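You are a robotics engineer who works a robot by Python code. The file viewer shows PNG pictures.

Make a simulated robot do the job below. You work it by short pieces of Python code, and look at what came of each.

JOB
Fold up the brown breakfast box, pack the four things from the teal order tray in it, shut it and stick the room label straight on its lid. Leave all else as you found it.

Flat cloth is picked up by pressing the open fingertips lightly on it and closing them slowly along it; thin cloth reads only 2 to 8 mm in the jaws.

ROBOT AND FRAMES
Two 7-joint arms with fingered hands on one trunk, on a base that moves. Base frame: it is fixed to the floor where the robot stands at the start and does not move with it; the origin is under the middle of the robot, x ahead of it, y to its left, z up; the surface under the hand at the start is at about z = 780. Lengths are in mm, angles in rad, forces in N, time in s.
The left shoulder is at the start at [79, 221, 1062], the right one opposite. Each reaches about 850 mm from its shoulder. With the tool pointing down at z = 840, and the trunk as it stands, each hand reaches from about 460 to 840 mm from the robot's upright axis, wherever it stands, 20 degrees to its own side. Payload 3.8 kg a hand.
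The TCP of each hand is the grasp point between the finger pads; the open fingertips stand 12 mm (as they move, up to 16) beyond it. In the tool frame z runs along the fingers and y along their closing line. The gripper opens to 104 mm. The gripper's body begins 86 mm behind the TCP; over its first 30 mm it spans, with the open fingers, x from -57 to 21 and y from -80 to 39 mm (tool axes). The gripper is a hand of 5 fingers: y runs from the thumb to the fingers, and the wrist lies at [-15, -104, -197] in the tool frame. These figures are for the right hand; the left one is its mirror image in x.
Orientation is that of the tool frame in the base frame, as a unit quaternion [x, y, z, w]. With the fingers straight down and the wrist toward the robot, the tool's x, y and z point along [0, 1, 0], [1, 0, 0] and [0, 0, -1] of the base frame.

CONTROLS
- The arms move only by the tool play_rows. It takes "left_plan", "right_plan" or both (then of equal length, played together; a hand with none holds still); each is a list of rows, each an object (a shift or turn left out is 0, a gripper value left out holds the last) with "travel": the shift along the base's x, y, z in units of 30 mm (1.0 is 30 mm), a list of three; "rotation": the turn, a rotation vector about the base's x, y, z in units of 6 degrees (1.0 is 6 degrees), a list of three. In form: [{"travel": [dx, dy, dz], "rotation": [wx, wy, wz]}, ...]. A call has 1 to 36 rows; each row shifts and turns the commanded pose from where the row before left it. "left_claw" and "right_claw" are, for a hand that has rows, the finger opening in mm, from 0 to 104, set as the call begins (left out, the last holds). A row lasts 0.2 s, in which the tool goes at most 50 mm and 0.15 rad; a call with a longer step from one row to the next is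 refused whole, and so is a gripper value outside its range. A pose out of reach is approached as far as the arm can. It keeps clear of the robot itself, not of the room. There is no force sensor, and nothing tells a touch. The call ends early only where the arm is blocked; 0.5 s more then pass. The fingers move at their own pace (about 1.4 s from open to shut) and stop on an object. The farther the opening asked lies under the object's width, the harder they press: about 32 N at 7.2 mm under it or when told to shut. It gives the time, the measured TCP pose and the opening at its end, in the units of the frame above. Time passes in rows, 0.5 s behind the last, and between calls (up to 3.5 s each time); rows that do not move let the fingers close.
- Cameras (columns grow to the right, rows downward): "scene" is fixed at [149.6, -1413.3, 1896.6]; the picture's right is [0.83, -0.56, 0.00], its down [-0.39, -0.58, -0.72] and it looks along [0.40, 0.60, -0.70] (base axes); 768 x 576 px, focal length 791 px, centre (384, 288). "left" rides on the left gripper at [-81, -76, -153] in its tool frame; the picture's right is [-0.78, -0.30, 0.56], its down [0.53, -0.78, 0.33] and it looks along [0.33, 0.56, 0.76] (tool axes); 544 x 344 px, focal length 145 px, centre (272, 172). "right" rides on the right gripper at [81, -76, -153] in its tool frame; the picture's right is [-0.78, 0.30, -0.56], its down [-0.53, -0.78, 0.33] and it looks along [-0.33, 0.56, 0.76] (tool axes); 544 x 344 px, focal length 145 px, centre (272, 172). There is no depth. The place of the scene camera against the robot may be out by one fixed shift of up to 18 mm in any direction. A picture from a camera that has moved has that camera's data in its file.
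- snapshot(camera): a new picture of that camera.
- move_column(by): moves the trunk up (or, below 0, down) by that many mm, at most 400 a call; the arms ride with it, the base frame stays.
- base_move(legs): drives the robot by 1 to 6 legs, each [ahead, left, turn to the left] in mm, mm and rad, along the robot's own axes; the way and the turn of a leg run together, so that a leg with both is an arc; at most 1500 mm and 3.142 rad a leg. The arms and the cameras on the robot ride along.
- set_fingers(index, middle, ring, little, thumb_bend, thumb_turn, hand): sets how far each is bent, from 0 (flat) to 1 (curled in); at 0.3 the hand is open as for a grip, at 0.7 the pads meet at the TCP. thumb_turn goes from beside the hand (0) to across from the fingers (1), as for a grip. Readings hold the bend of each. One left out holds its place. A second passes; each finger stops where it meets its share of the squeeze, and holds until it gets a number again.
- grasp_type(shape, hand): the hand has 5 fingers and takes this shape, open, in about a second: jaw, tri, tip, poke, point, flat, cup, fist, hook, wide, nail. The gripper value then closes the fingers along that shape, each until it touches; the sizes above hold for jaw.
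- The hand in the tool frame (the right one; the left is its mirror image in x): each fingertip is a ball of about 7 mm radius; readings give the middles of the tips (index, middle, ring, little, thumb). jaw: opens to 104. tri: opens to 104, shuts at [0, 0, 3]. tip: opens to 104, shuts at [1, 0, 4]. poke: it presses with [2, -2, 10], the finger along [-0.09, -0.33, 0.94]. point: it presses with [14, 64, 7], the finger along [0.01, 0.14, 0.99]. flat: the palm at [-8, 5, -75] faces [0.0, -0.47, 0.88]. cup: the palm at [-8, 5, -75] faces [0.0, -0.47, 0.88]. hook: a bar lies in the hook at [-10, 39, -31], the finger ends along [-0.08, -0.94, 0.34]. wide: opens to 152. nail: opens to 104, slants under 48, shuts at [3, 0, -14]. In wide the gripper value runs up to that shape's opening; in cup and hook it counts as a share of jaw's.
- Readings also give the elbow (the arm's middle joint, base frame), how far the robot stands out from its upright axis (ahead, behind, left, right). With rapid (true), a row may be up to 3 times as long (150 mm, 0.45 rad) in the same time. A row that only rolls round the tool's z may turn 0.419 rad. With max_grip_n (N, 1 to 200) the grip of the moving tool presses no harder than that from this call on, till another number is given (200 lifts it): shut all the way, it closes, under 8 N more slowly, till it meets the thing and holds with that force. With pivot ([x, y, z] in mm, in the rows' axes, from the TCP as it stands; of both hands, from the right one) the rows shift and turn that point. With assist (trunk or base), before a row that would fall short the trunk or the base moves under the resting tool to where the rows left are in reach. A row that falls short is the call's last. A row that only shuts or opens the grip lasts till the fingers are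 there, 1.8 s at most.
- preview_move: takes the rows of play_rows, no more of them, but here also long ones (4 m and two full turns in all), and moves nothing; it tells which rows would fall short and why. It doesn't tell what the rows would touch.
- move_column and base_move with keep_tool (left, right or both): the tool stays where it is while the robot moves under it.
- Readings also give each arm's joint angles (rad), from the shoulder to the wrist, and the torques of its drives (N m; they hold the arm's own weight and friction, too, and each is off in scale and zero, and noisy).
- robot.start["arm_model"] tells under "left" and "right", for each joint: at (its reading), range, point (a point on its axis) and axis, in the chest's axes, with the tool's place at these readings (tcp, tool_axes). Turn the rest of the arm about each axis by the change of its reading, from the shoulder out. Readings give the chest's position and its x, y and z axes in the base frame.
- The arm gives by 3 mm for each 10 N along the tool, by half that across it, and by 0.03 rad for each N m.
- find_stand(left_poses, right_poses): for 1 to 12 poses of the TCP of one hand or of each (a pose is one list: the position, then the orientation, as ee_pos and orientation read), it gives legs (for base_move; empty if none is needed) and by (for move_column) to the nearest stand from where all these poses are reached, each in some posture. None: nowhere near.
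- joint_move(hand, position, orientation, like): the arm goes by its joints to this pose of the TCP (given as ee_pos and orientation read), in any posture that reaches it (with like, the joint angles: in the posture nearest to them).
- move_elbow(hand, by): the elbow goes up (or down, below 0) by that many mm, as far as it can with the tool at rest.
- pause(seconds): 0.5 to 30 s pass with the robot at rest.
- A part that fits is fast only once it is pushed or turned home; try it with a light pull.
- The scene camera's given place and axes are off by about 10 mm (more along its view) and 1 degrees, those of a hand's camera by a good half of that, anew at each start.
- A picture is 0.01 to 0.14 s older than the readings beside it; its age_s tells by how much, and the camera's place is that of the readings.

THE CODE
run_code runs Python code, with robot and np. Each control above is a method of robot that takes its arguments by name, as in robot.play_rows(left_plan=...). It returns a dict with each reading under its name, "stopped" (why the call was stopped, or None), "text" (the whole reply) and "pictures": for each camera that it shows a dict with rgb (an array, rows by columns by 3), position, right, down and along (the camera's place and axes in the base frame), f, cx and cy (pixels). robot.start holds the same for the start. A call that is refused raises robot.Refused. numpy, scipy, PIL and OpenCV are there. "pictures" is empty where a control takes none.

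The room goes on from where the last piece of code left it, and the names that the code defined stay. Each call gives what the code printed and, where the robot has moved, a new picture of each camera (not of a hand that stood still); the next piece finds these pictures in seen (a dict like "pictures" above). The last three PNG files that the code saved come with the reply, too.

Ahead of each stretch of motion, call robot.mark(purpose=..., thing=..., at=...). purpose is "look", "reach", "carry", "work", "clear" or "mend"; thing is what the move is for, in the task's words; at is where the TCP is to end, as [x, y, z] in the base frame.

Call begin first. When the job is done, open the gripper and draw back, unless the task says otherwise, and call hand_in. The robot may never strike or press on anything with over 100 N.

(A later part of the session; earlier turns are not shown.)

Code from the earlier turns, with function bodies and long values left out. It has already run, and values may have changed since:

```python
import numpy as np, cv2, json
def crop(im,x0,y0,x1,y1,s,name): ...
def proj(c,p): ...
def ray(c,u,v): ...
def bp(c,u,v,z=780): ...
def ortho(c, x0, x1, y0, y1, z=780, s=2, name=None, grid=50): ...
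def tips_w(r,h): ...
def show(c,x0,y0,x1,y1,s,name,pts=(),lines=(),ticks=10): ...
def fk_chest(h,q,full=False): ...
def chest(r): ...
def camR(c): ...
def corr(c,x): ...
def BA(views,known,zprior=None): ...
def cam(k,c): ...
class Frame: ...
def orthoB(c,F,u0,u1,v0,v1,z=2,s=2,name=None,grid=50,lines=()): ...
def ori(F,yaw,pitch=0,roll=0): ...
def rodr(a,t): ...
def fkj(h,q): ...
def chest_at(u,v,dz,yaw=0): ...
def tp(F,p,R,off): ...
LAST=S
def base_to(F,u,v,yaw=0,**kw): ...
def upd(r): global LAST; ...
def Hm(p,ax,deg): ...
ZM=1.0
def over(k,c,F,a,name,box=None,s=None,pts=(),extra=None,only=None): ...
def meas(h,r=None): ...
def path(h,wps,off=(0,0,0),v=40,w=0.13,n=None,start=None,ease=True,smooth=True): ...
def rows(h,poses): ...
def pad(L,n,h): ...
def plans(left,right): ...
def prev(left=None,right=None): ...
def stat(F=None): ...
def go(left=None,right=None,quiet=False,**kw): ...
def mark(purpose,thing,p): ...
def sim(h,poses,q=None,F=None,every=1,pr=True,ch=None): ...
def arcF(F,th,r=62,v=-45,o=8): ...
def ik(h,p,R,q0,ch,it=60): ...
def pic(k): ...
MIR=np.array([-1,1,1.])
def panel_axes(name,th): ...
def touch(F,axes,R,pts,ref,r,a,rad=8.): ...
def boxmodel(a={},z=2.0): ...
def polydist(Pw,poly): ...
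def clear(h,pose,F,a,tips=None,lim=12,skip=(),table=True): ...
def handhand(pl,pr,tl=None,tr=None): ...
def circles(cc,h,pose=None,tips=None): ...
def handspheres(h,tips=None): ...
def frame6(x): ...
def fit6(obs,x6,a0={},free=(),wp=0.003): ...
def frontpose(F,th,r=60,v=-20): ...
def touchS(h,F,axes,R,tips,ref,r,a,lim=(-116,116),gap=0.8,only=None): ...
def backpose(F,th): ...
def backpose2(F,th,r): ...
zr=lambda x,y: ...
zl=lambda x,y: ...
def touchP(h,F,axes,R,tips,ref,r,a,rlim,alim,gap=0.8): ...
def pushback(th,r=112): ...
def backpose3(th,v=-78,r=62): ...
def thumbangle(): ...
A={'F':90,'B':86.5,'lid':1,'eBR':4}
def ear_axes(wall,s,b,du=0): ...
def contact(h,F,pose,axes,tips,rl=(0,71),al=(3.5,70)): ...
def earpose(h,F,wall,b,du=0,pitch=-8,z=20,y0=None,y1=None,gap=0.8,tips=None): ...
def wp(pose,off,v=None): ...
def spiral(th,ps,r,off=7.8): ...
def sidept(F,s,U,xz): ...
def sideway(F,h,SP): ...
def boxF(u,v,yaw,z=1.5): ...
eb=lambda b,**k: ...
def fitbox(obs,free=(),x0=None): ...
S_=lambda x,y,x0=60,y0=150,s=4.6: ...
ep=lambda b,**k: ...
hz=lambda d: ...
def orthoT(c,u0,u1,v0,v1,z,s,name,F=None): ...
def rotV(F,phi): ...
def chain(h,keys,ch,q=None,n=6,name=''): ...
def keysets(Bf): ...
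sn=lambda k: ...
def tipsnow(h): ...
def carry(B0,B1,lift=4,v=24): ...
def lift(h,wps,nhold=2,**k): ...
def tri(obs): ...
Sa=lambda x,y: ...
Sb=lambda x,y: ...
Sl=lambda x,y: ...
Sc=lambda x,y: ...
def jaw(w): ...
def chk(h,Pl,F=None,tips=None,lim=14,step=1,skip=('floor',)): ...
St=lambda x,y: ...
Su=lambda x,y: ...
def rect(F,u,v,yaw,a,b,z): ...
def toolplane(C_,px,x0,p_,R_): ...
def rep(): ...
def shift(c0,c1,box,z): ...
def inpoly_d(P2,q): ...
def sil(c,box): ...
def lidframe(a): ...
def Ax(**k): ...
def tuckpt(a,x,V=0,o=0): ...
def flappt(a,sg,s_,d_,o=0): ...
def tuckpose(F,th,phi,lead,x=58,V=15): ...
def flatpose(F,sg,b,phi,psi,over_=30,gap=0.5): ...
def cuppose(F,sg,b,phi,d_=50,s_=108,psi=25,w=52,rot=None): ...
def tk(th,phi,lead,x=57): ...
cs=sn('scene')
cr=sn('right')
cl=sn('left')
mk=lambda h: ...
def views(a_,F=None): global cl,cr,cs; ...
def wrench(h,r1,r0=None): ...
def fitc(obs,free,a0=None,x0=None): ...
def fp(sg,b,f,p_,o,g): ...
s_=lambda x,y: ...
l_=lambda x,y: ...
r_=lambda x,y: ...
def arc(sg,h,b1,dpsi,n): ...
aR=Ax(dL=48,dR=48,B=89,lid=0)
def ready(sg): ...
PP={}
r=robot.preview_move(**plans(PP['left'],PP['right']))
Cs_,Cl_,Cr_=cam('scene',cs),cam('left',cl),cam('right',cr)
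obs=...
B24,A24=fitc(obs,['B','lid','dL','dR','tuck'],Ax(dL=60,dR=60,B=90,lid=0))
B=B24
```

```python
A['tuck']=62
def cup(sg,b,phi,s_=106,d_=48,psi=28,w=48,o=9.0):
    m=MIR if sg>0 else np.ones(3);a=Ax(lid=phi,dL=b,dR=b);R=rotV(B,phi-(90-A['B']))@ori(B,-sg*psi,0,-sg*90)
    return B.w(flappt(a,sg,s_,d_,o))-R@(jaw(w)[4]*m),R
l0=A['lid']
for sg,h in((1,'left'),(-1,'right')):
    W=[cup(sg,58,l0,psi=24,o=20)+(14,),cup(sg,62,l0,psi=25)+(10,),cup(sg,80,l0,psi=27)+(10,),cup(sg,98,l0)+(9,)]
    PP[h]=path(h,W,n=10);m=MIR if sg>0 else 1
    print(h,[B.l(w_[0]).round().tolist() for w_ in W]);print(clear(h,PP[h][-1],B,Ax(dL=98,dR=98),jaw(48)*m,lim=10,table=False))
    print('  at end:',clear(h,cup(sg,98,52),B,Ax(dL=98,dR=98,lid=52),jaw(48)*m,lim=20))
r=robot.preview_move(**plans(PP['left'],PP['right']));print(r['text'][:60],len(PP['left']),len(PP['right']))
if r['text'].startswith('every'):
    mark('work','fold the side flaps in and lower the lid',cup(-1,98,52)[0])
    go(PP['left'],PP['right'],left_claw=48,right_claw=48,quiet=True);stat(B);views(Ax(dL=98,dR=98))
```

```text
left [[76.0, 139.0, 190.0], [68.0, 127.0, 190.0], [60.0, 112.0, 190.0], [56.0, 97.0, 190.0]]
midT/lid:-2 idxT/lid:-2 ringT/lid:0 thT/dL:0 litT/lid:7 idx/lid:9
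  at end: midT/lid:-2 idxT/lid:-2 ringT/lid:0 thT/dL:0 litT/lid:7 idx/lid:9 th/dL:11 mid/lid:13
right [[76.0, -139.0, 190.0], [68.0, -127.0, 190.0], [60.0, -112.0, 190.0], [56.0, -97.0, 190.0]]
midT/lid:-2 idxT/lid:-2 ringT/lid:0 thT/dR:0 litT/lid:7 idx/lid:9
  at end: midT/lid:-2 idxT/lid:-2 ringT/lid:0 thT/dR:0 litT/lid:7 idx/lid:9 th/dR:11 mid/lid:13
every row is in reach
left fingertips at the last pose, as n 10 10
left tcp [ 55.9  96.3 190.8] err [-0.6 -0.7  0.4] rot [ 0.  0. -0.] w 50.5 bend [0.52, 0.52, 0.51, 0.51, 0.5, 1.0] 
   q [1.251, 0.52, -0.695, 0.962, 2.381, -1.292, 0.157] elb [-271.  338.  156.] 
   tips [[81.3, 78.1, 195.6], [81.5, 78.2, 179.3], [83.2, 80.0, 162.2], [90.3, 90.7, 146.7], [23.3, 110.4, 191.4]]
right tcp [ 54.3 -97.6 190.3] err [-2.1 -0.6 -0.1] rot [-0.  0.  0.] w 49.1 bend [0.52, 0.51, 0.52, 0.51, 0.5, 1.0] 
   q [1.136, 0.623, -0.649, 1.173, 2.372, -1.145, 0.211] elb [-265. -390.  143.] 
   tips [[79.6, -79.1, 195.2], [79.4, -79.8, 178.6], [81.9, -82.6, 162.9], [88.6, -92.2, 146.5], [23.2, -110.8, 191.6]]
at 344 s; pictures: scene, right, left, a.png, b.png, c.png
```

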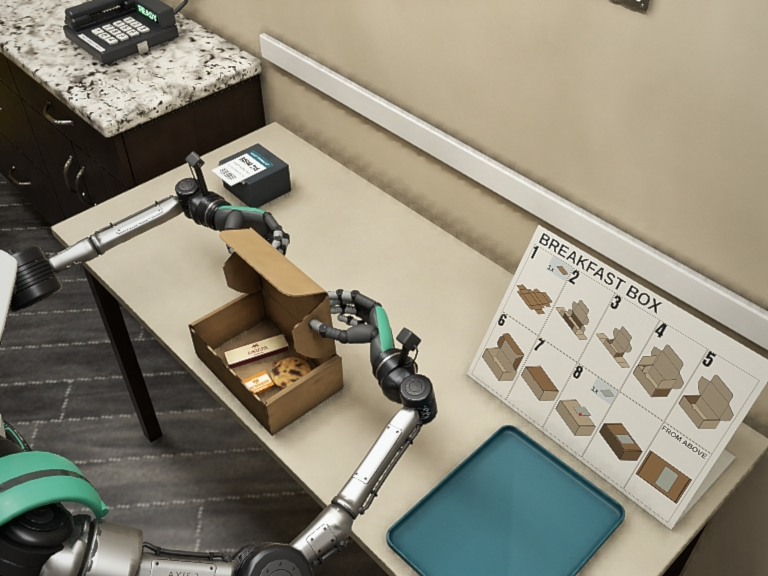

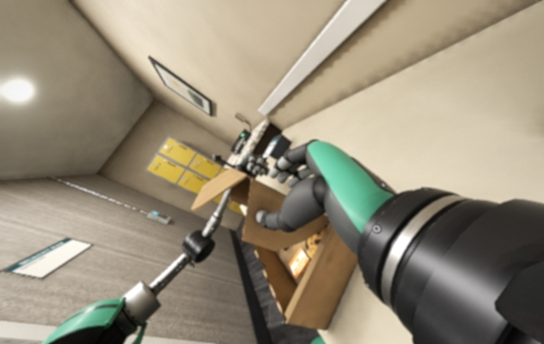

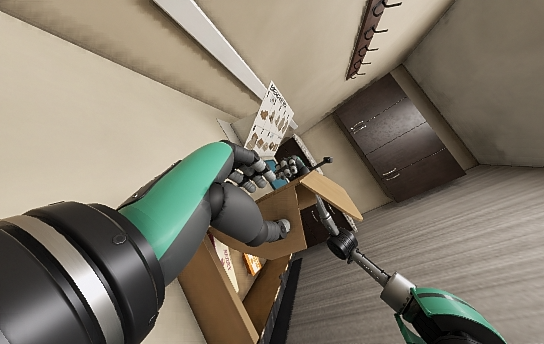

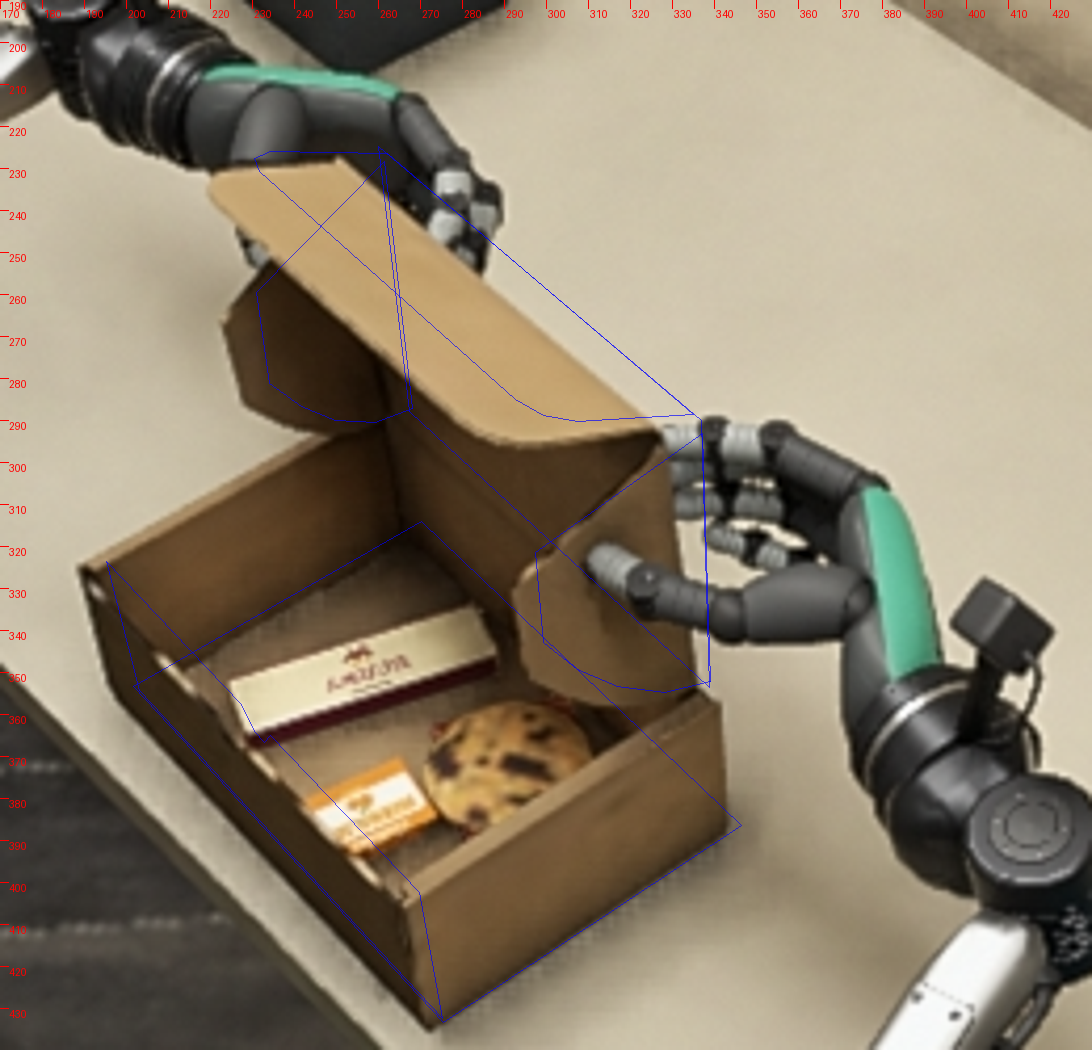

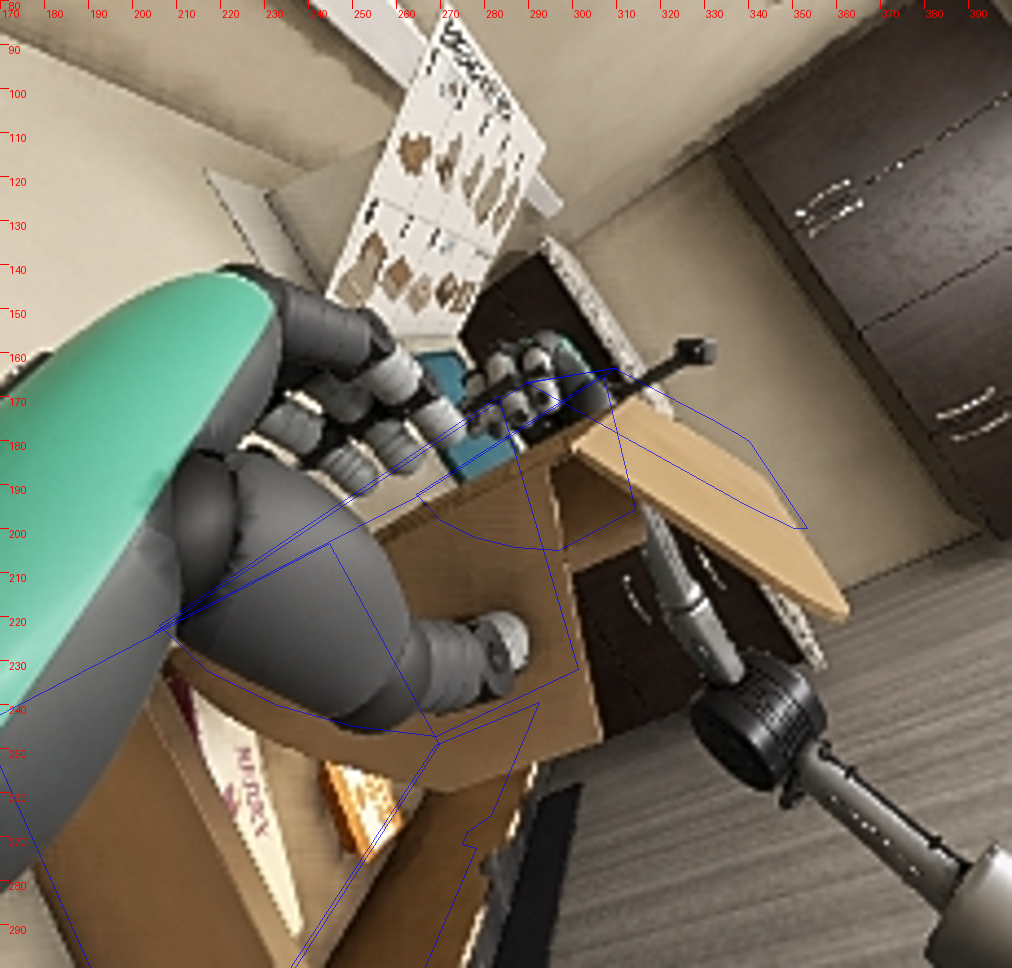

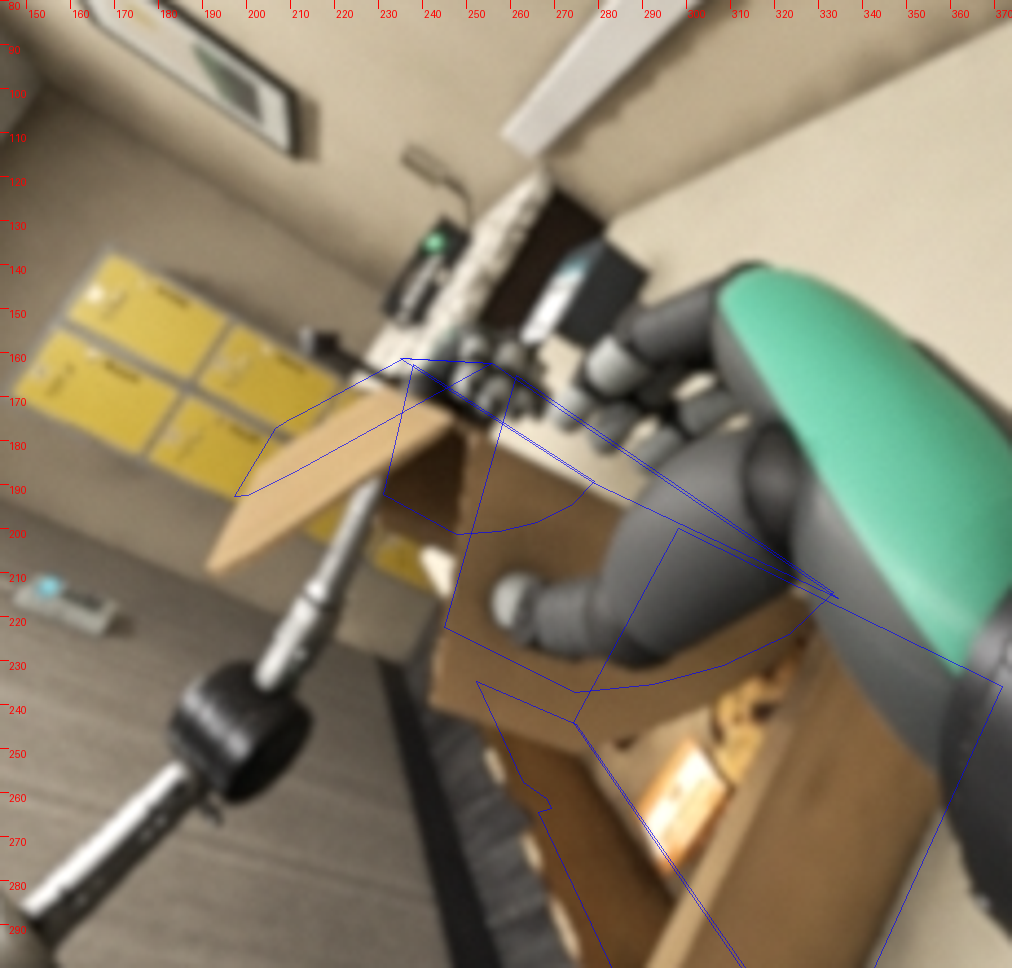

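```python
import inspect
Cs,Cl,Cr=cam('scene',cs),cam('left',cl),cam('right',cr)
obs=[(Cs,'floor',0,s_(108,692)),(Cs,'floor',3,s_(430,1028)),(Cs,'floor',2,s_(727,828)),(Cs,'OL',1,s_(80,567)),(Cs,'lid',1,s_(337,156)),(Cs,'lid',2,s_(662,430)),(Cs,'dL',5,s_(222,322)),(Cs,'dL',4,s_(242,403)),(Cs,'dR',5,s_(512,592)),
(Cl,'dL',5,l_(603,740)),(Cl,'dL',4,l_(445,792)),(Cl,'lid',1,l_(572,447)),(Cr,'dR',5,r_(431,706)),(Cr,'dR',4,r_(578,755)),(Cr,'lid',2,r_(457,420))]
Fn,an=fitc(obs,['B','lid','dL','dR'],Ax(dL=96,dR=96))
Fn2,an2=fitc(obs,['lid','dL','dR'],Ax(dL=96,dR=96))
views(an,Fn)
stat(Fn)
```

```text
u v yaw [  99.6 -162.6   -2. ] {'B': np.float64(94.0), 'lid': np.float64(-2.1), 'dL': np.float64(100.1), 'dR': np.float64(89.4)} res [1.8 0.7 0.6 0.4 1.5 1.9 1.1 0.7 1.  1.2 0.6 2.5 0.9 0.5 0.8]
u v yaw [  98.2 -162.6   -2.1] {'lid': np.float64(0.3), 'dL': np.float64(99.8), 'dR': np.float64(89.7)} res [1.4 1.5 1.4 0.3 1.5 1.9 1.  0.5 1.1 1.7 0.6 2.3 1.2 0.6 0.7]
left tcp [ 64.   92.6 190.8] err [-0.6 -0.7  0.4] rot [ 0.  0. -0.] w 50.5 bend [0.52, 0.52, 0.51, 0.51, 0.5, 1.0] 
   q [1.251, 0.52, -0.695, 0.962, 2.381, -1.292, 0.157] elb [-261.  337.  156.] 
   tips [[89.2, 74.3, 195.6], [89.4, 74.4, 179.3], [91.2, 76.1, 162.2], [98.3, 86.8, 146.7], [31.6, 107.1, 191.4]]
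right tcp [  60.8 -101.2  190.3] err [-2.1 -0.6 -0.1] rot [-0.  0.  0.] w 49.1 bend [0.52, 0.51, 0.52, 0.51, 0.5, 1.0] 
   q [1.136, 0.623, -0.649, 1.173, 2.372, -1.145, 0.211] elb [-261. -391.  143.] 
   tips [[86.3, -82.9, 195.2], [86.0, -83.6, 178.6], [88.5, -86.5, 162.9], [95.1, -96.1, 146.5], [29.6, -114.1, 191.6]]
at 344 s; pictures: a.png, b.png, c.png
```

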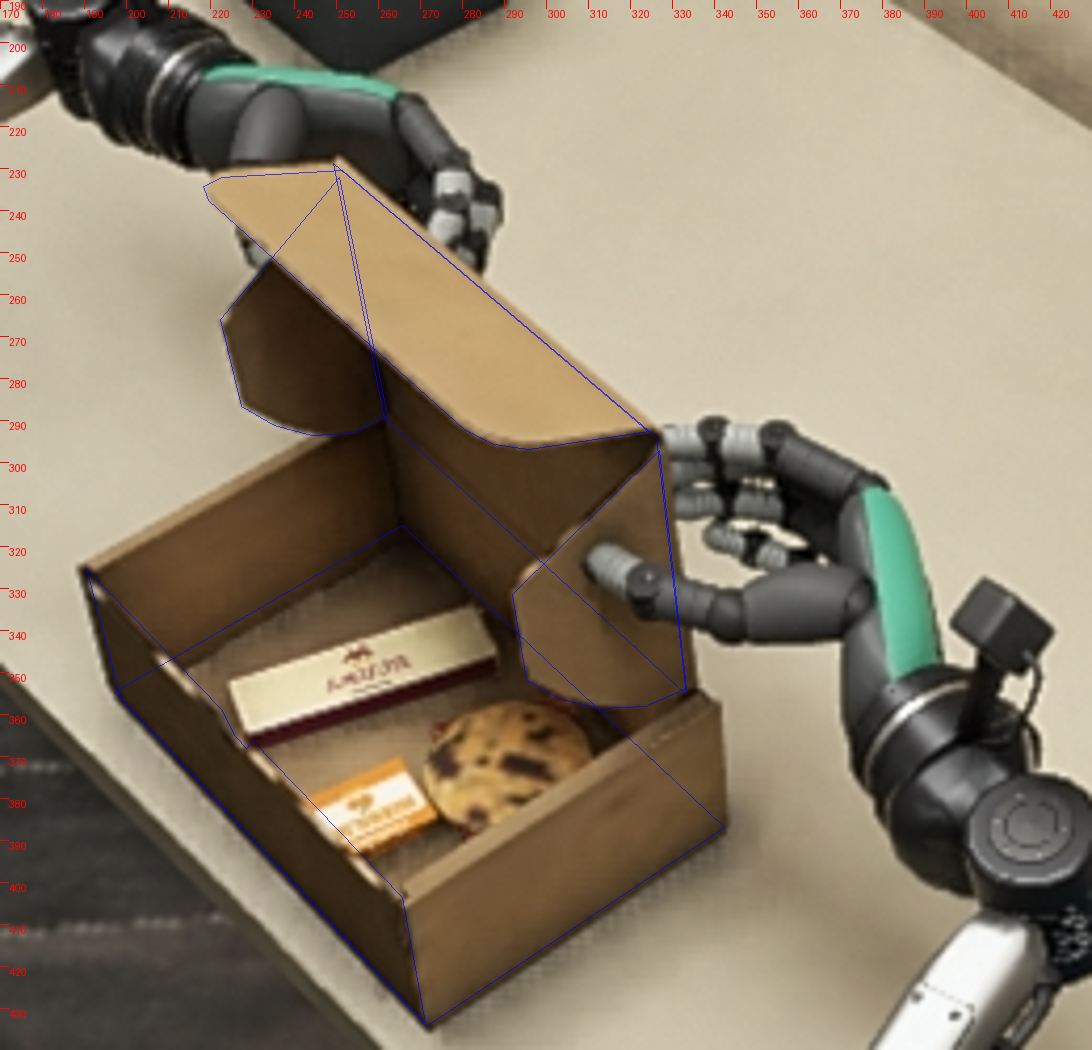

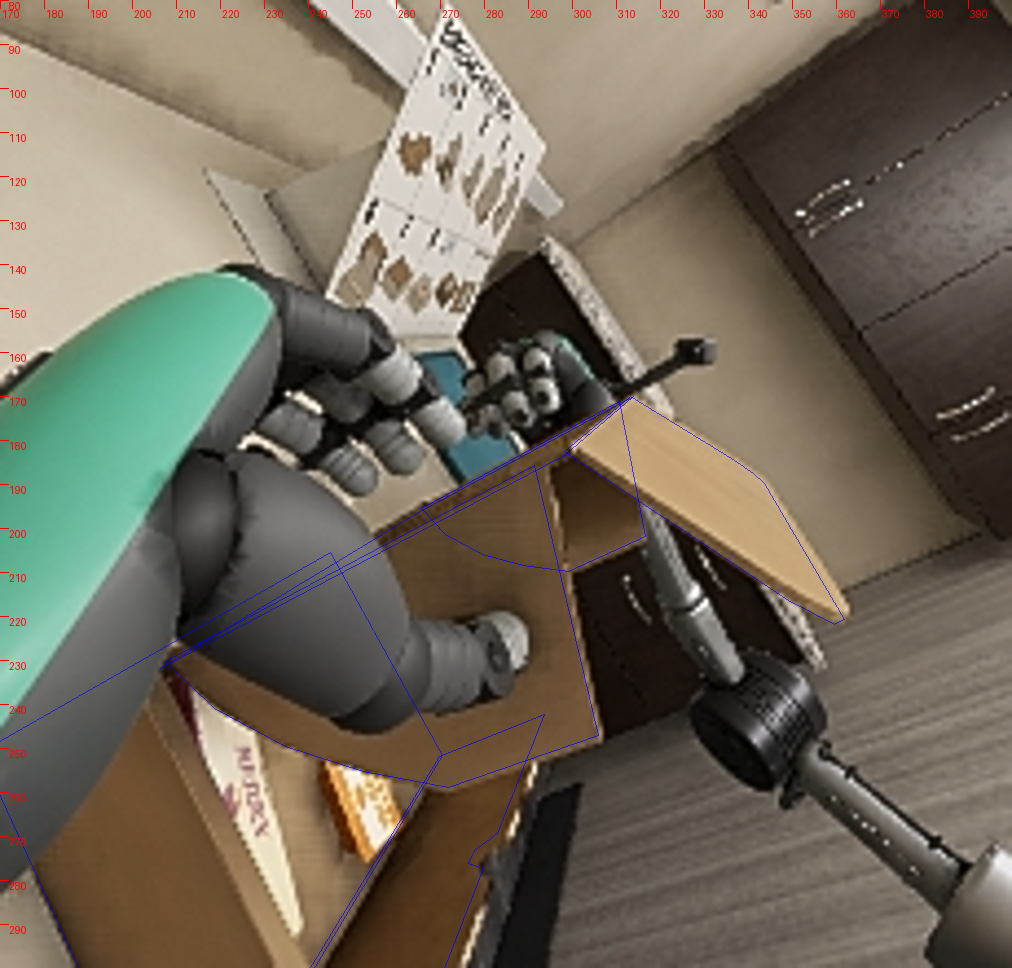

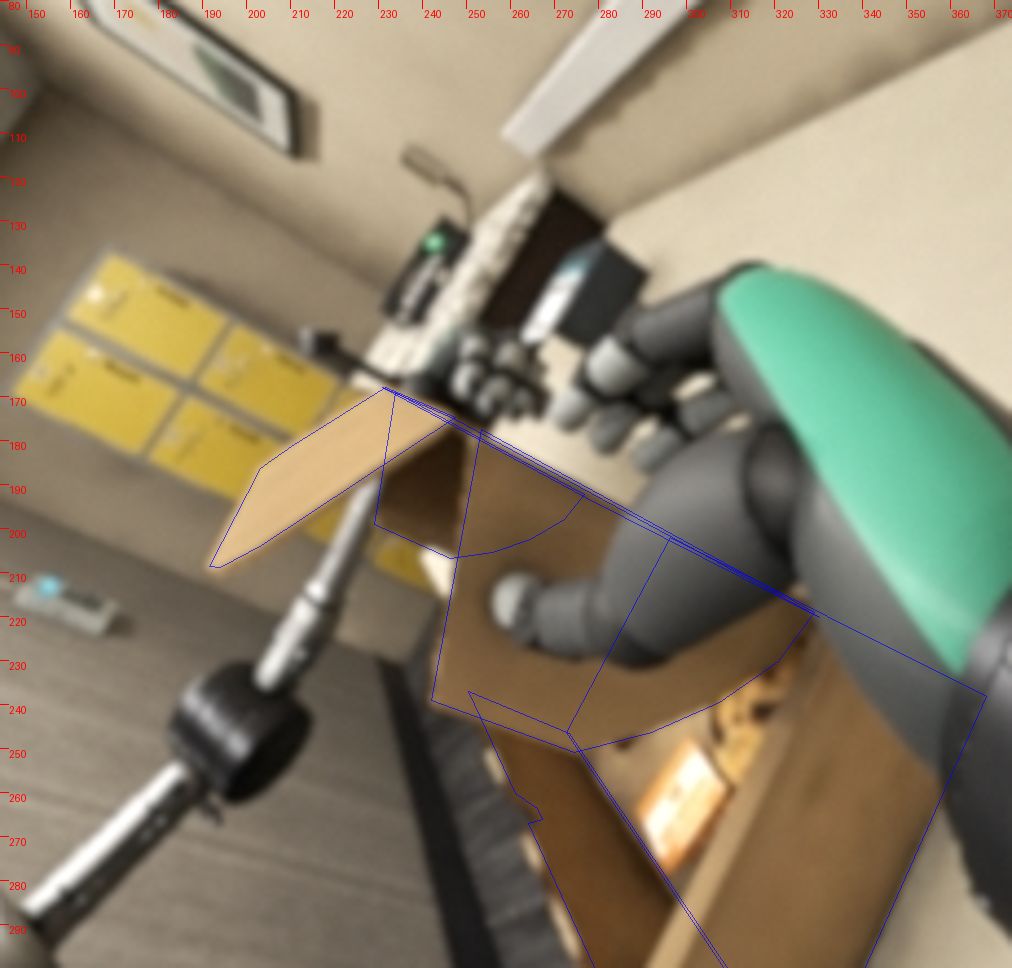

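```python
B25=Fn;B=Fn;A=dict(an);A['B']=93.5;A['lid']=-1.5
print(boxmodel(Ax(dL=90,dR=90),z=ZM)['dL'].round(1))
print(boxmodel(Ax(dL=90,dR=90),z=ZM)['tuck'].round(1))
def lidco(p,a):
    h,s,n=lidframe(a);q=B.l(p)-h;return np.c_[q@n,q@s,q[...,1]] if np.ndim(p)>1 else np.array([q@n,q@s,q[1]])
for h in('left','right'): print(h,lidco(tips_w(LAST,h),A).round(1).tolist(), ((tips_w(LAST,h)-meas(h)[0])@meas(h)[1]).round(1).tolist())
def cup2(sg,phi,th,d_,s_,Vt=107.5,psi=28,w=48):
    "phi lid param, th absolute hand roll about V, thumb at lid coords d_,s_"
    m=MIR if sg>0 else np.ones(3);a=Ax(lid=phi);h,s,n=lidframe(a);R=rotV(B,th)@ori(B,-sg*psi,0,-sg*90)
    return B.w(h+s*s_+n*d_+[0,sg*Vt,0])-R@(jaw(w)[4]*m),R
def gaps(sg,pose,a,w=48):
    m=MIR if sg>0 else np.ones(3);P_=pose[0]+(jaw(w)*m)@pose[1].T;M=boxmodel(a,z=ZM)
    return np.array([polydist(P_[:4],B.w(M[k])) for k in('lid','tuck')]).min(0)-7.75,lidco(P_,a)
for phi,th,d_,s_ in[(-1.5,0,41,108),(-1.5,20,38,112),(-1.5,35,36,117),(-1.5,50,36,119),(-1.5,62,40,119),(-1.5,62,44,118),(10,62,42,114),(20,62,42,112),(30,62,44,110),(40,62,46,106),(52,62,48,104)]:
    q=cup2(-1,phi,th,d_,s_);g,c=gaps(-1,q,Ax(lid=phi));print(phi,th,d_,s_,g.round(1),c[:3,:2].round().tolist(),'|',clear('right',q,B,Ax(lid=phi,dL=99,dR=99),jaw(48),lim=8,table=False))
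```

```text
[[ 71.9 107.   85.8]
 [ 50.7 107.   91.1]
 [ 29.1 107.  106.4]
 [ 11.4 107.  125.8]
 [ -3.4 107.  148.3]
 [ -5.1 107.  198.2]
 [ 67.  107.  225.8]
 [ 71.9 107.   85.8]]
[[  66.7  101.5  233.8]
 [  12.8  101.5  260.1]
 [   2.    96.   265.3]
 [  -2.5   85.   267.5]
 [  -2.5  -85.   267.5]
 [   2.   -96.   265.3]
 [  12.8 -101.5  260.1]
 [  66.7 -101.5  233.8]
 [  66.7  101.5  233.8]]
left [[-21.2, 111.1, 74.3], [-20.8, 94.8, 74.4], [-21.9, 77.7, 76.1], [-28.6, 61.9, 86.8], [36.6, 108.9, 107.1]] [[-5.5, 30.8, 4.2], [10.8, 31.3, 3.8], [27.8, 32.4, 1.2], [43.1, 34.0, -11.8], [0.3, -35.4, 2.8]]
right [[-18.2, 110.8, -82.9], [-17.4, 94.2, -83.6], [-19.3, 78.5, -86.5], [-25.3, 61.9, -96.1], [38.6, 109.1, -114.1]] [[5.6, 30.9, 4.5], [-11.0, 30.8, 3.8], [-26.6, 32.0, -0.1], [-42.8, 33.8, -11.9], [0.4, -33.7, 3.0]]
-1.5 0 41 108 [ 5.5  4.9  6.9 13.1] [[-13.0, 112.0], [-13.0, 95.0], [-15.0, 78.0]] | thT/dR:-2 midT/lid:5 idxT/lid:5 ringT/lid:7
-1.5 20 38 112 [ 4.   9.  16.8 27.5] [[-12.0, 134.0], [-17.0, 118.0], [-25.0, 103.0]] | thT/dR:-2 idxT/lid:4 th/dR:8
-1.5 35 36 117 [-1.3  7.5 19.  32.3] [[-6.0, 151.0], [-15.0, 137.0], [-27.0, 124.0]] | thT/dR:-3 idxT/lid:-1 idxT/tuck:-1 midT/lid:7 th/dR:8
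-1.5 50 36 119 [ 1.8  0.7 15.  29.9] [[4.0, 163.0], [-8.0, 152.0], [-23.0, 142.0]] | thT/dR:-3 midT/tuck:1 midT/lid:1 idxT/tuck:2 idxT/lid:6 th/dR:8
-1.5 62 40 119 [ 0.3 -0.2  5.5 20.5] [[18.0, 169.0], [4.0, 160.0], [-13.0, 154.0]] | thT/dR:-2 midT/tuck:-0 idxT/tuck:0 midT/lid:3 ringT/tuck:5 ringT/lid:5
-1.5 62 44 118 [-2.4 -3.   1.3 16.4] [[22.0, 168.0], [8.0, 159.0], [-9.0, 153.0]] | midT/tuck:-3 idxT/tuck:-2 thT/dR:-1 ringT/lid:1 ringT/tuck:1 midT/lid:4
10 62 42 114 [-5.4 -5.8  8.8 23.7] [[10.0, 158.0], [-2.0, 147.0], [-17.0, 138.0]] | midT/lid:-6 idxT/tuck:-5 midT/tuck:-4 thT/dR:-2 idxT/lid:5 idx/tuck:6 mid/lid:7 mid/tuck:7
20 62 42 112 [-6.3 -0.7 12.  26. ] [[3.0, 150.0], [-7.0, 137.0], [-20.0, 125.0]] | idxT/tuck:-6 idxT/lid:-5 thT/dR:-2 midT/lid:-1 idx/tuck:1 idx/lid:1 midT/tuck:7
30 62 44 110 [-6.8  0.9 11.4 24. ] [[-1.0, 141.0], [-9.0, 126.0], [-19.0, 112.0]] | idxT/lid:-7 thT/dR:-1 midT/lid:1 idxT/tuck:2 idx/lid:3 idx/tuck:3
40 62 46 106 [-4.2  1.   8.8 19.7] [[-4.0, 128.0], [-9.0, 113.0], [-17.0, 97.0]] | idxT/lid:-4 thT/dR:-1 midT/lid:1 idx/lid:6
52 62 48 104 [-2.6 -0.8  3.7 12. ] [[-5.0, 116.0], [-7.0, 99.0], [-11.0, 83.0]] | idxT/lid:-3 midT/lid:-1 thT/dR:-1 ringT/lid:4
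at 344 s; pictures: none, as the robot has not moved
```

```python
W1=[(-1.5,18,35,114),(-1.5,35,34,119),(-1.5,48,35,120.5),(-1.5,57,38.5,119),(4,60,39,115.5),(11,63,38.5,115),(18,66,37,114.5)]
W2=[(25,66,37.5,112),(32,65,40,109),(41,64,43.5,106),(50,62,46,104)]
for phi,th,d_,s_ in W1+W2:
    q=cup2(-1,phi,th,d_,s_,106);g,c=gaps(-1,q,Ax(lid=phi));print(phi,th,d_,s_,g.round(1),c[:3,:2].round().tolist(),B.l(q[0]).round(),'|',clear('right',q,B,Ax(lid=phi,dL=99,dR=99),jaw(48),lim=12,table=False,skip=('lid','tuck')))
def cpath(W,n=None,v=14,w=0.11):
    out=[]
    for h,sg in(('left',1),('right',-1)):
        m=MIR if sg>0 else np.ones(3);off=jaw(48)[4]*m
        wp=[]
        for phi,th,d_,s_ in W:
            p,R=cup2(sg,phi,th,d_,s_,106);wp.append((p+R@off,R,v))
        out.append(path(h,wp,off=off,w=w,n=n))
    if len(out[0])!=len(out[1]): return cpath(W,max(len(out[0]),len(out[1])),v,w)
    return out
PL,PR=cpath(W1,v=8)
print(len(PL));sim('left',PL,every=4);sim('right',PR,every=4)
print(robot.preview_move(**plans(PL,PR))['text'][:400])
for q in PR: print(gaps(-1,q,Ax(lid=-1.5))[0].round(1),B.l(q[0]+q[1]@jaw(48)[4]).round(1))
```

```text
-1.5 18 35 114 [ 7.7 12.2 19.4 29.7] [[-15.0, 134.0], [-20.0, 119.0], [-27.0, 103.0]] [ 60. -94. 205.] | thT/dR:-4 th/dR:6
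-1.5 35 34 119 [ 1.2  9.5 21.  34.3] [[-8.0, 153.0], [-17.0, 139.0], [-29.0, 126.0]] [ 57. -94. 218.] | thT/dR:-4 th/dR:6
-1.5 48 35 120.5 [ 3.3  2.8 16.7 31.5] [[1.0, 163.0], [-10.0, 152.0], [-24.0, 142.0]] [ 52. -94. 224.] | thT/dR:-4 th/dR:6
-1.5 57 38.5 119 [ 1.2 -0.8  9.2 24.5] [[12.0, 166.0], [-1.0, 157.0], [-17.0, 149.0]] [ 45. -94. 225.] | thT/dR:-4 th/dR:7
4 60 39 115.5 [-2.3 -4.7  9.9 25.1] [[10.0, 162.0], [-2.0, 152.0], [-18.0, 143.0]] [ 32. -94. 218.] | thT/dR:-4 th/dR:7
11 63 38.5 115 [-2.9 -2.3 12.3 27.2] [[7.0, 159.0], [-5.0, 148.0], [-20.0, 139.0]] [ 19. -94. 211.] | thT/dR:-4 th/dR:7
18 66 37 114.5 [-3.2  1.4 15.3 29.9] [[2.0, 156.0], [-9.0, 145.0], [-23.0, 134.0]] [  7. -94. 203.] | thT/dR:-4 th/dR:7
25 66 37.5 112 [-5.7  4.2 16.7 30.6] [[-2.0, 149.0], [-12.0, 136.0], [-24.0, 124.0]] [ -3. -94. 190.] | thT/dR:-4 th/dR:7
32 65 40 109 [-3.4  4.6 15.3 28.1] [[-4.0, 140.0], [-12.0, 126.0], [-23.0, 113.0]] [-12. -94. 175.] | thT/dR:-3 th/dR:7
41 64 43.5 106 [-2.1  3.3 11.5 22.5] [[-6.0, 129.0], [-11.0, 114.0], [-19.0, 99.0]] [-21. -94. 155.] | thT/dR:-3 th/dR:7
50 62 46 104 [-1.1  1.3  6.4 15.1] [[-7.0, 117.0], [-9.0, 101.0], [-14.0, 85.0]] [-26. -94. 134.] | thT/dR:-3 th/dR:8
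16
1 0.0 [ 1.25  0.51 -0.66  0.96  2.36 -1.3   0.11] mg 0.5 j 5 elb [-150.  182.  155.] wr [177. 151. 179.]
5 0.0 [ 1.22  0.46 -0.51  0.99  2.28 -1.33 -0.23] mg 0.58 j 5 elb [-148.  173.  149.] wr [177. 152. 200.]
9 0.0 [ 1.2   0.42 -0.39  1.03  2.23 -1.39 -0.59] mg 0.62 j 6 elb [-148.  164.  143.] wr [173. 152. 217.]
13 0.0 [ 1.08  0.43 -0.3   1.2   2.2  -1.39 -0.73] mg 0.62 j 6 elb [-167.  170.  117.] wr [148. 153. 209.]
16 0.0 [ 0.99  0.44 -0.26  1.29  2.19 -1.39 -0.79] mg 0.62 j 6 elb [-182.  172.  101.] wr [132. 153. 199.]
1 0.0 [ 1.13  0.6  -0.62  1.17  2.35 -1.15  0.17] mg 0.51 j 5 elb [-173. -538.  139.] wr [ 150. -487.  179.]
5 0.0 [ 1.12  0.52 -0.48  1.17  2.26 -1.21 -0.18] mg 0.6 j 5 elb [-166. -521.  132.] wr [ 154. -482.  200.]
9 0.0 [ 1.1   0.47 -0.35  1.21  2.2  -1.27 -0.53] mg 0.66 j 5 elb [-164. -509.  124.] wr [ 151. -482.  217.]
13 0.0 [ 0.98  0.46 -0.27  1.35  2.17 -1.28 -0.69] mg 0.69 j 5 elb [-184. -510.  101.] wr [ 126. -481.  209.]
16 0.0 [ 0.9   0.46 -0.22  1.43  2.15 -1.29 -0.74] mg 0.71 j 5 elb [-198. -511.   86.] wr [ 109. -480.  199.]
every row is in reach
left fingertips at the last pose, as now bent (base frame): [[488.0, -461.0, 1010.0], [503.0, -459.0, 1003.0], [519.0, -455.0, 998.0], [535.0, -442.0, 999.0], [466.0, -431.0, 955.0]]
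right fingertips at the last pose, as now bent (base frame): [[506.0, -612.0, 1010.0], [521.0, -610.0, 1003.0], [537.0, -611.0, 999.0], [555.0, -619.0, 1000.0], [492.0, -646.0, 955.0]]
[12.4 12.2 14.6 21.1] [  33.9 -111.1  192. ]
[10.9 12.5 16.7 24.8] [  33.4 -108.3  193.7]
[ 9.2 12.5 18.5 27.9] [  33.  -106.5  195.3]
[ 7.1 12.1 19.8 30.5] [  33.  -106.   197.1]
[ 4.9 11.5 20.8 32.7] [  33.3 -106.   199.1]
[ 2.2 10.4 21.2 34. ] [  33.7 -106.   201. ]
[ 0.9  8.3 20.5 34.1] [  33.7 -106.   202.1]
[ 2.6  5.  18.5 32.9] [  33.2 -106.   202.9]
[ 3.3  1.5 15.3 30.3] [  32.2 -106.   202.9]
[ 1.4 -0.7  9.8 25.1] [  29.6 -106.   201.6]
[-4.2 -5.8  3.3 18.6] [  24.3 -106.   197.9]
[-3.6 -2.5 -4.8 10.6] [  17.4 -106.   192.7]
[ 3.   3.6 -3.   2.9] [  10.8 -106.   188.7]
[ 9.8 10.   4.6 -4.6] [   4.4 -106.   184.4]
[17.  16.7 11.8 -3.7] [  -1.6 -106.   179.5]
[20.8 20.2 15.4 -0.2] [  -4.5 -106.   176.8]
at 344 s; pictures: scene
```

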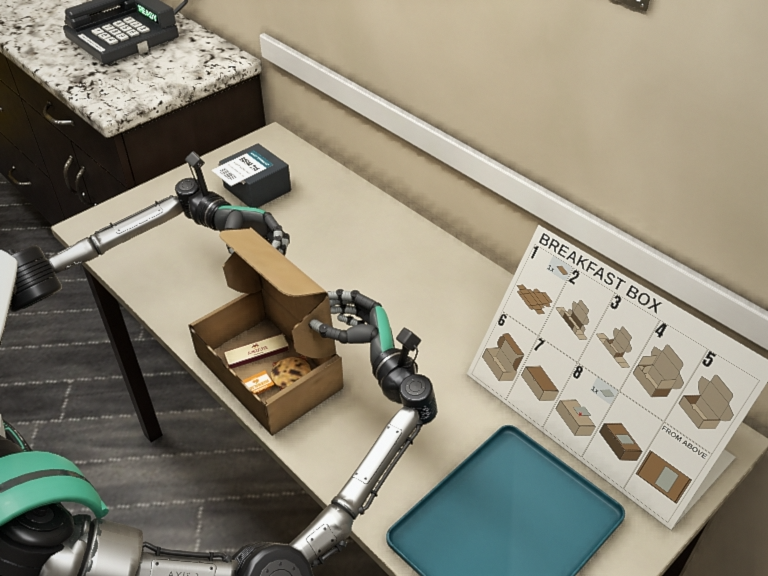

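```python
robot.mark(purpose='work',thing='lid of the breakfast box (lower it with the dust flaps held in)',at=PR[-1][0].tolist())
r=go(PL,PR,quiet=True);stat(B)
views(Ax(lid=18,dL=100,dR=100),B)
for h in('left','right'): print(h,lidco(tips_w(LAST,h),Ax(lid=18)).round(1).tolist())
```

```text
left tcp [  5.7  95.  202.6] err [-1.5  1.3 -0.3] rot [ 0.1 -0.3  0.3] w 47.6 bend [0.52, 0.52, 0.51, 0.51, 0.52, 1.0] 
   q [1.033, 0.56, -0.426, 1.307, 2.365, -1.3, -0.859] elb [-301.  353.  113.] 
   tips [[10.9, 76.8, 227.9], [26.1, 77.0, 221.9], [42.5, 78.9, 217.0], [59.5, 89.7, 217.8], [-4.2, 108.0, 175.5]]
right tcp [  5.3 -94.7 203.4] err [-1.9 -1.   0.5] rot [-0.  -0.3 -0.3] w 47.6 bend [0.52, 0.51, 0.52, 0.51, 0.51, 1.0] 
   q [0.939, 0.583, -0.365, 1.44, 2.316, -1.197, -0.819] elb [-288. -384.  100.] 
   tips [[10.4, -76.3, 228.7], [25.6, -77.0, 222.2], [41.1, -80.0, 218.6], [58.7, -89.6, 218.6], [-5.5, -106.0, 176.6]]
left [[4.0, 156.4, 76.8], [-7.9, 145.2, 77.0], [-21.4, 134.7, 78.9], [-37.5, 129.2, 89.7], [37.3, 113.2, 108.0]]
right [[4.2, 157.3, -76.3], [-7.7, 145.7, -77.0], [-20.7, 136.7, -80.0], [-37.1, 130.2, -89.6], [38.0, 114.6, -106.0]]
at 347 s; pictures: scene, right, left, a.png, b.png, c.png
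```

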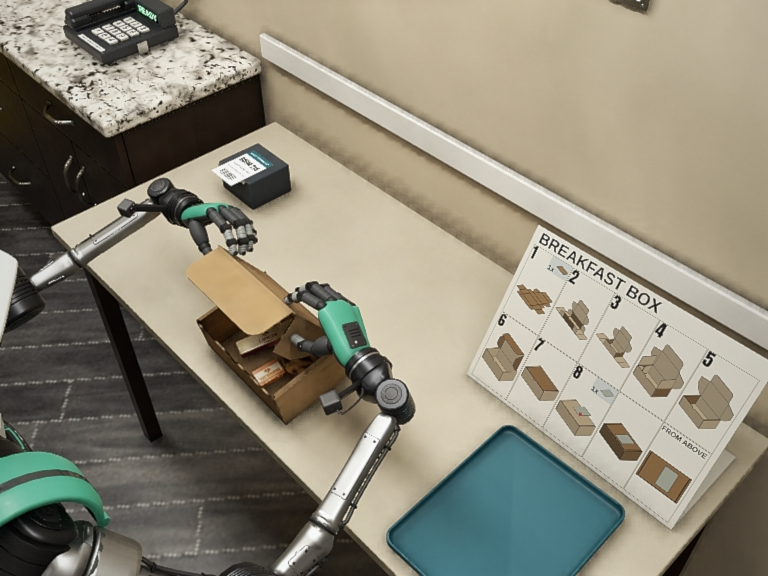

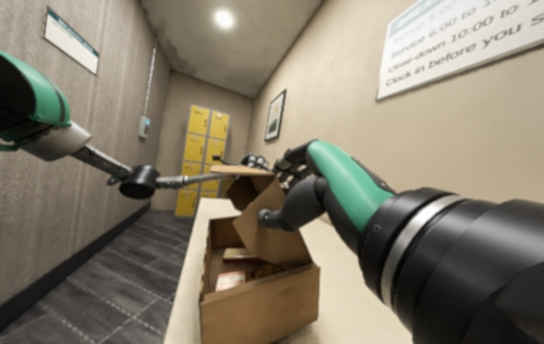

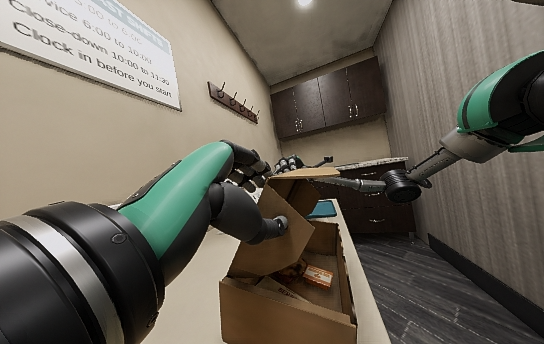

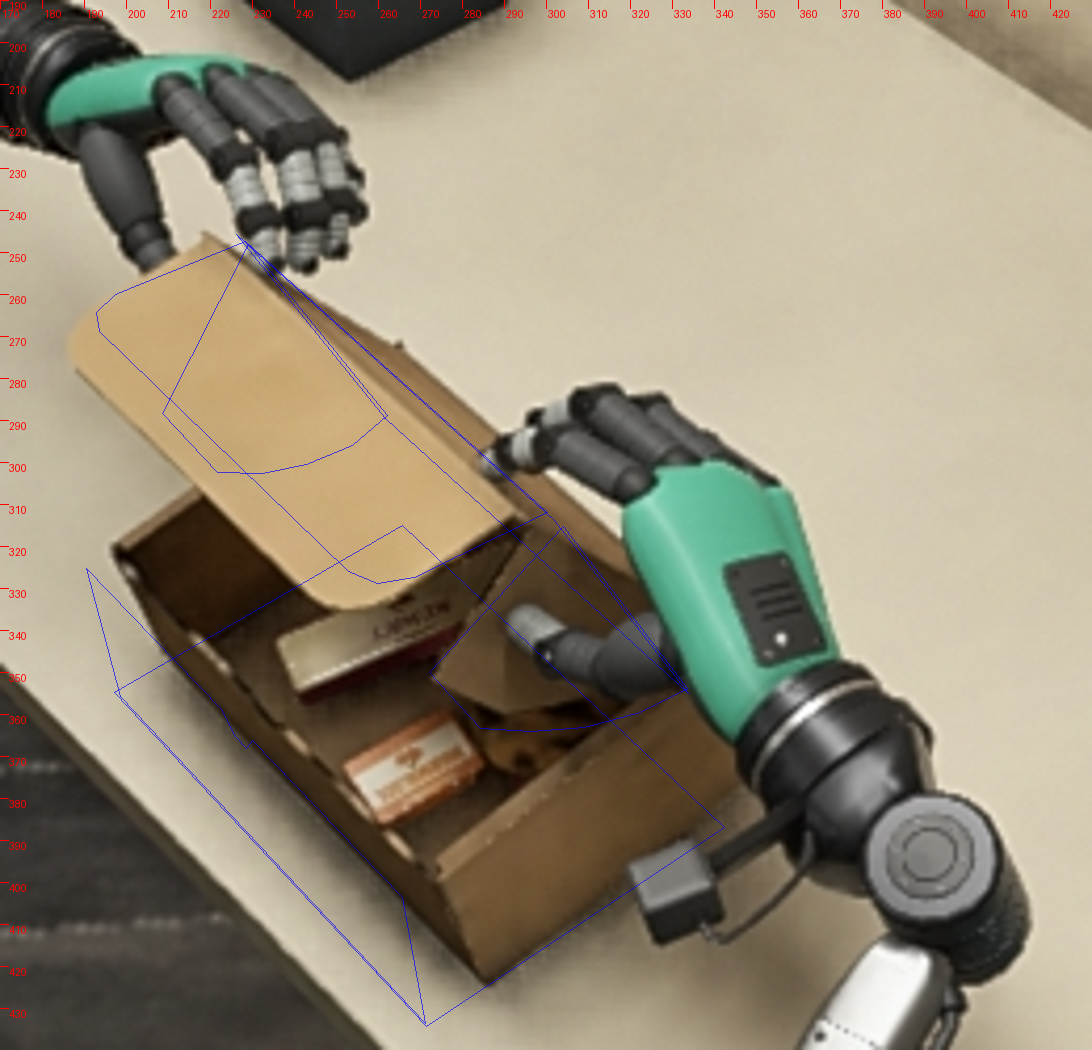

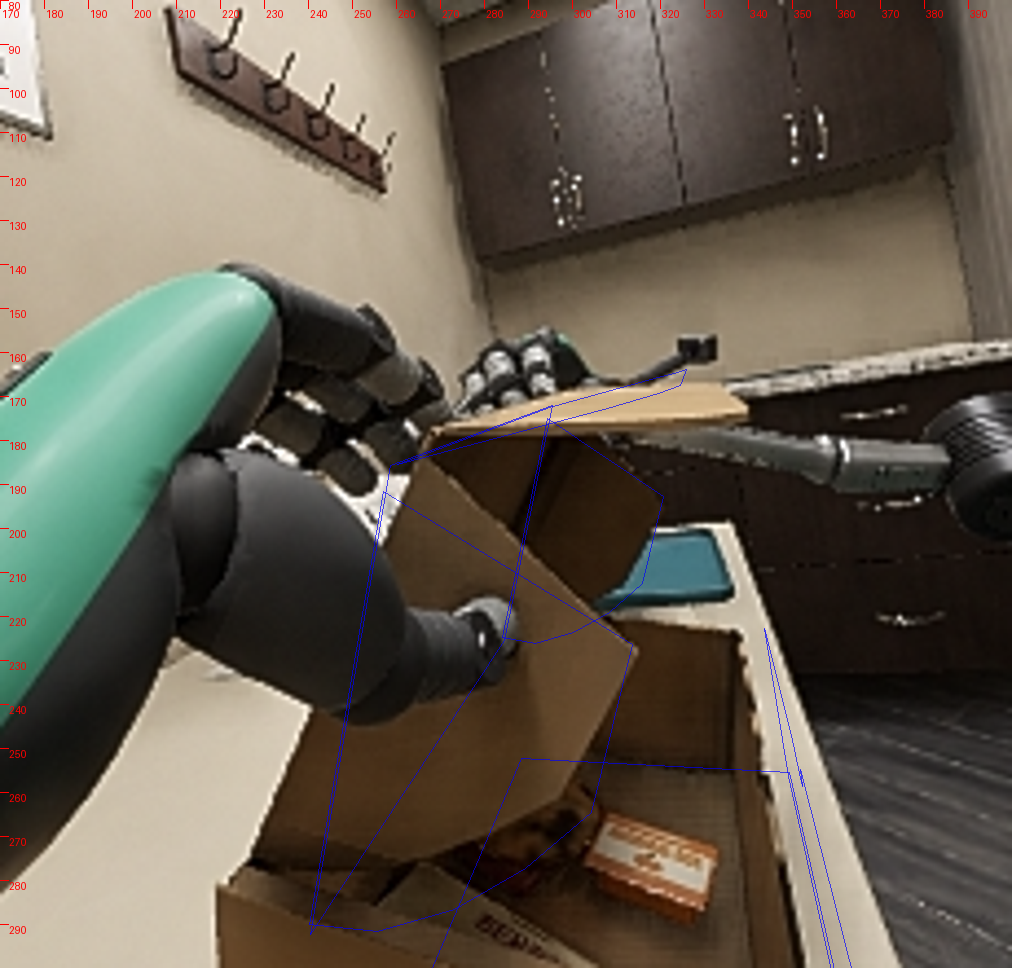

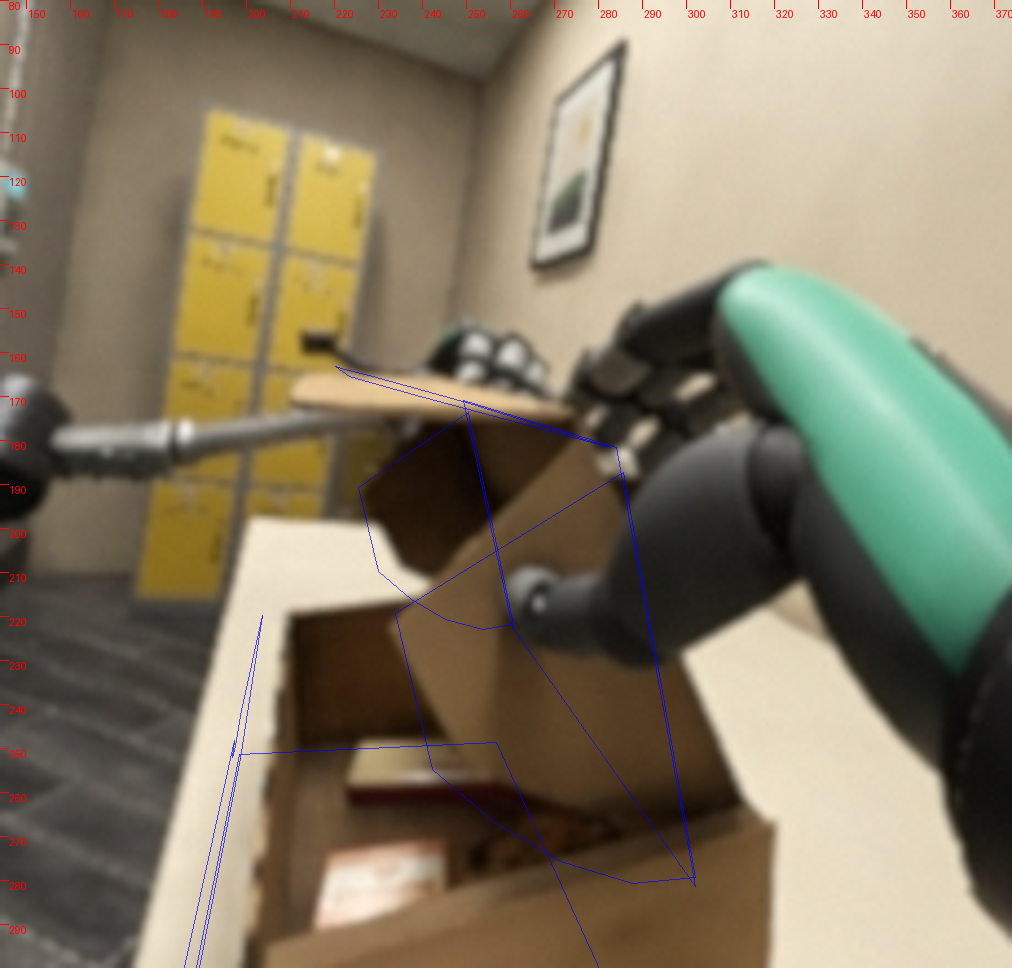

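```python
Cs,Cl,Cr=cam('scene',cs),cam('left',cl),cam('right',cr)
m=boxmodel(A,z=ZM);print(m['OL'].round(),m['OR'].round(),m['floor'].round())
obs=[(Cs,'floor',3,s_(487,985)),(Cs,'OL',1,s_(112,548)),(Cs,'lid',1,s_(207,238)),(Cs,'lid',2,s_(518,517)),(Cs,'lid',0,s_(400,347)),(Cs,'dR',5,s_(435,678)),
(Cl,'dL',5,l_(637,650)),(Cl,'dL',4,l_(585,785)),(Cl,'lid',1,l_(432,432)),(Cl,'OL',2,l_(217,885)),(Cr,'dR',5,r_(388,625)),(Cr,'dR',4,r_(447,735)),(Cr,'lid',2,r_(580,412)),(Cr,'lid',3,r_(745,803))] if callable(s_) else None
print(obs is None)
```

```text
[[-78. 118.   1.]
 [-78. 118.  84.]
 [ 78. 118.  84.]
 [ 78. 118.   1.]
 [-78. 118.   1.]] [[ -78. -118.    1.]
 [ -78. -118.   84.]
 [  78. -118.   84.]
 [  78. -118.    1.]
 [ -78. -118.    1.]] [[ -77.  118.    1.]
 [  77.  118.    1.]
 [  77. -118.    1.]
 [ -77. -118.    1.]
 [ -77.  118.    1.]]
True
at 347 s; pictures: none, as the robot has not moved
```

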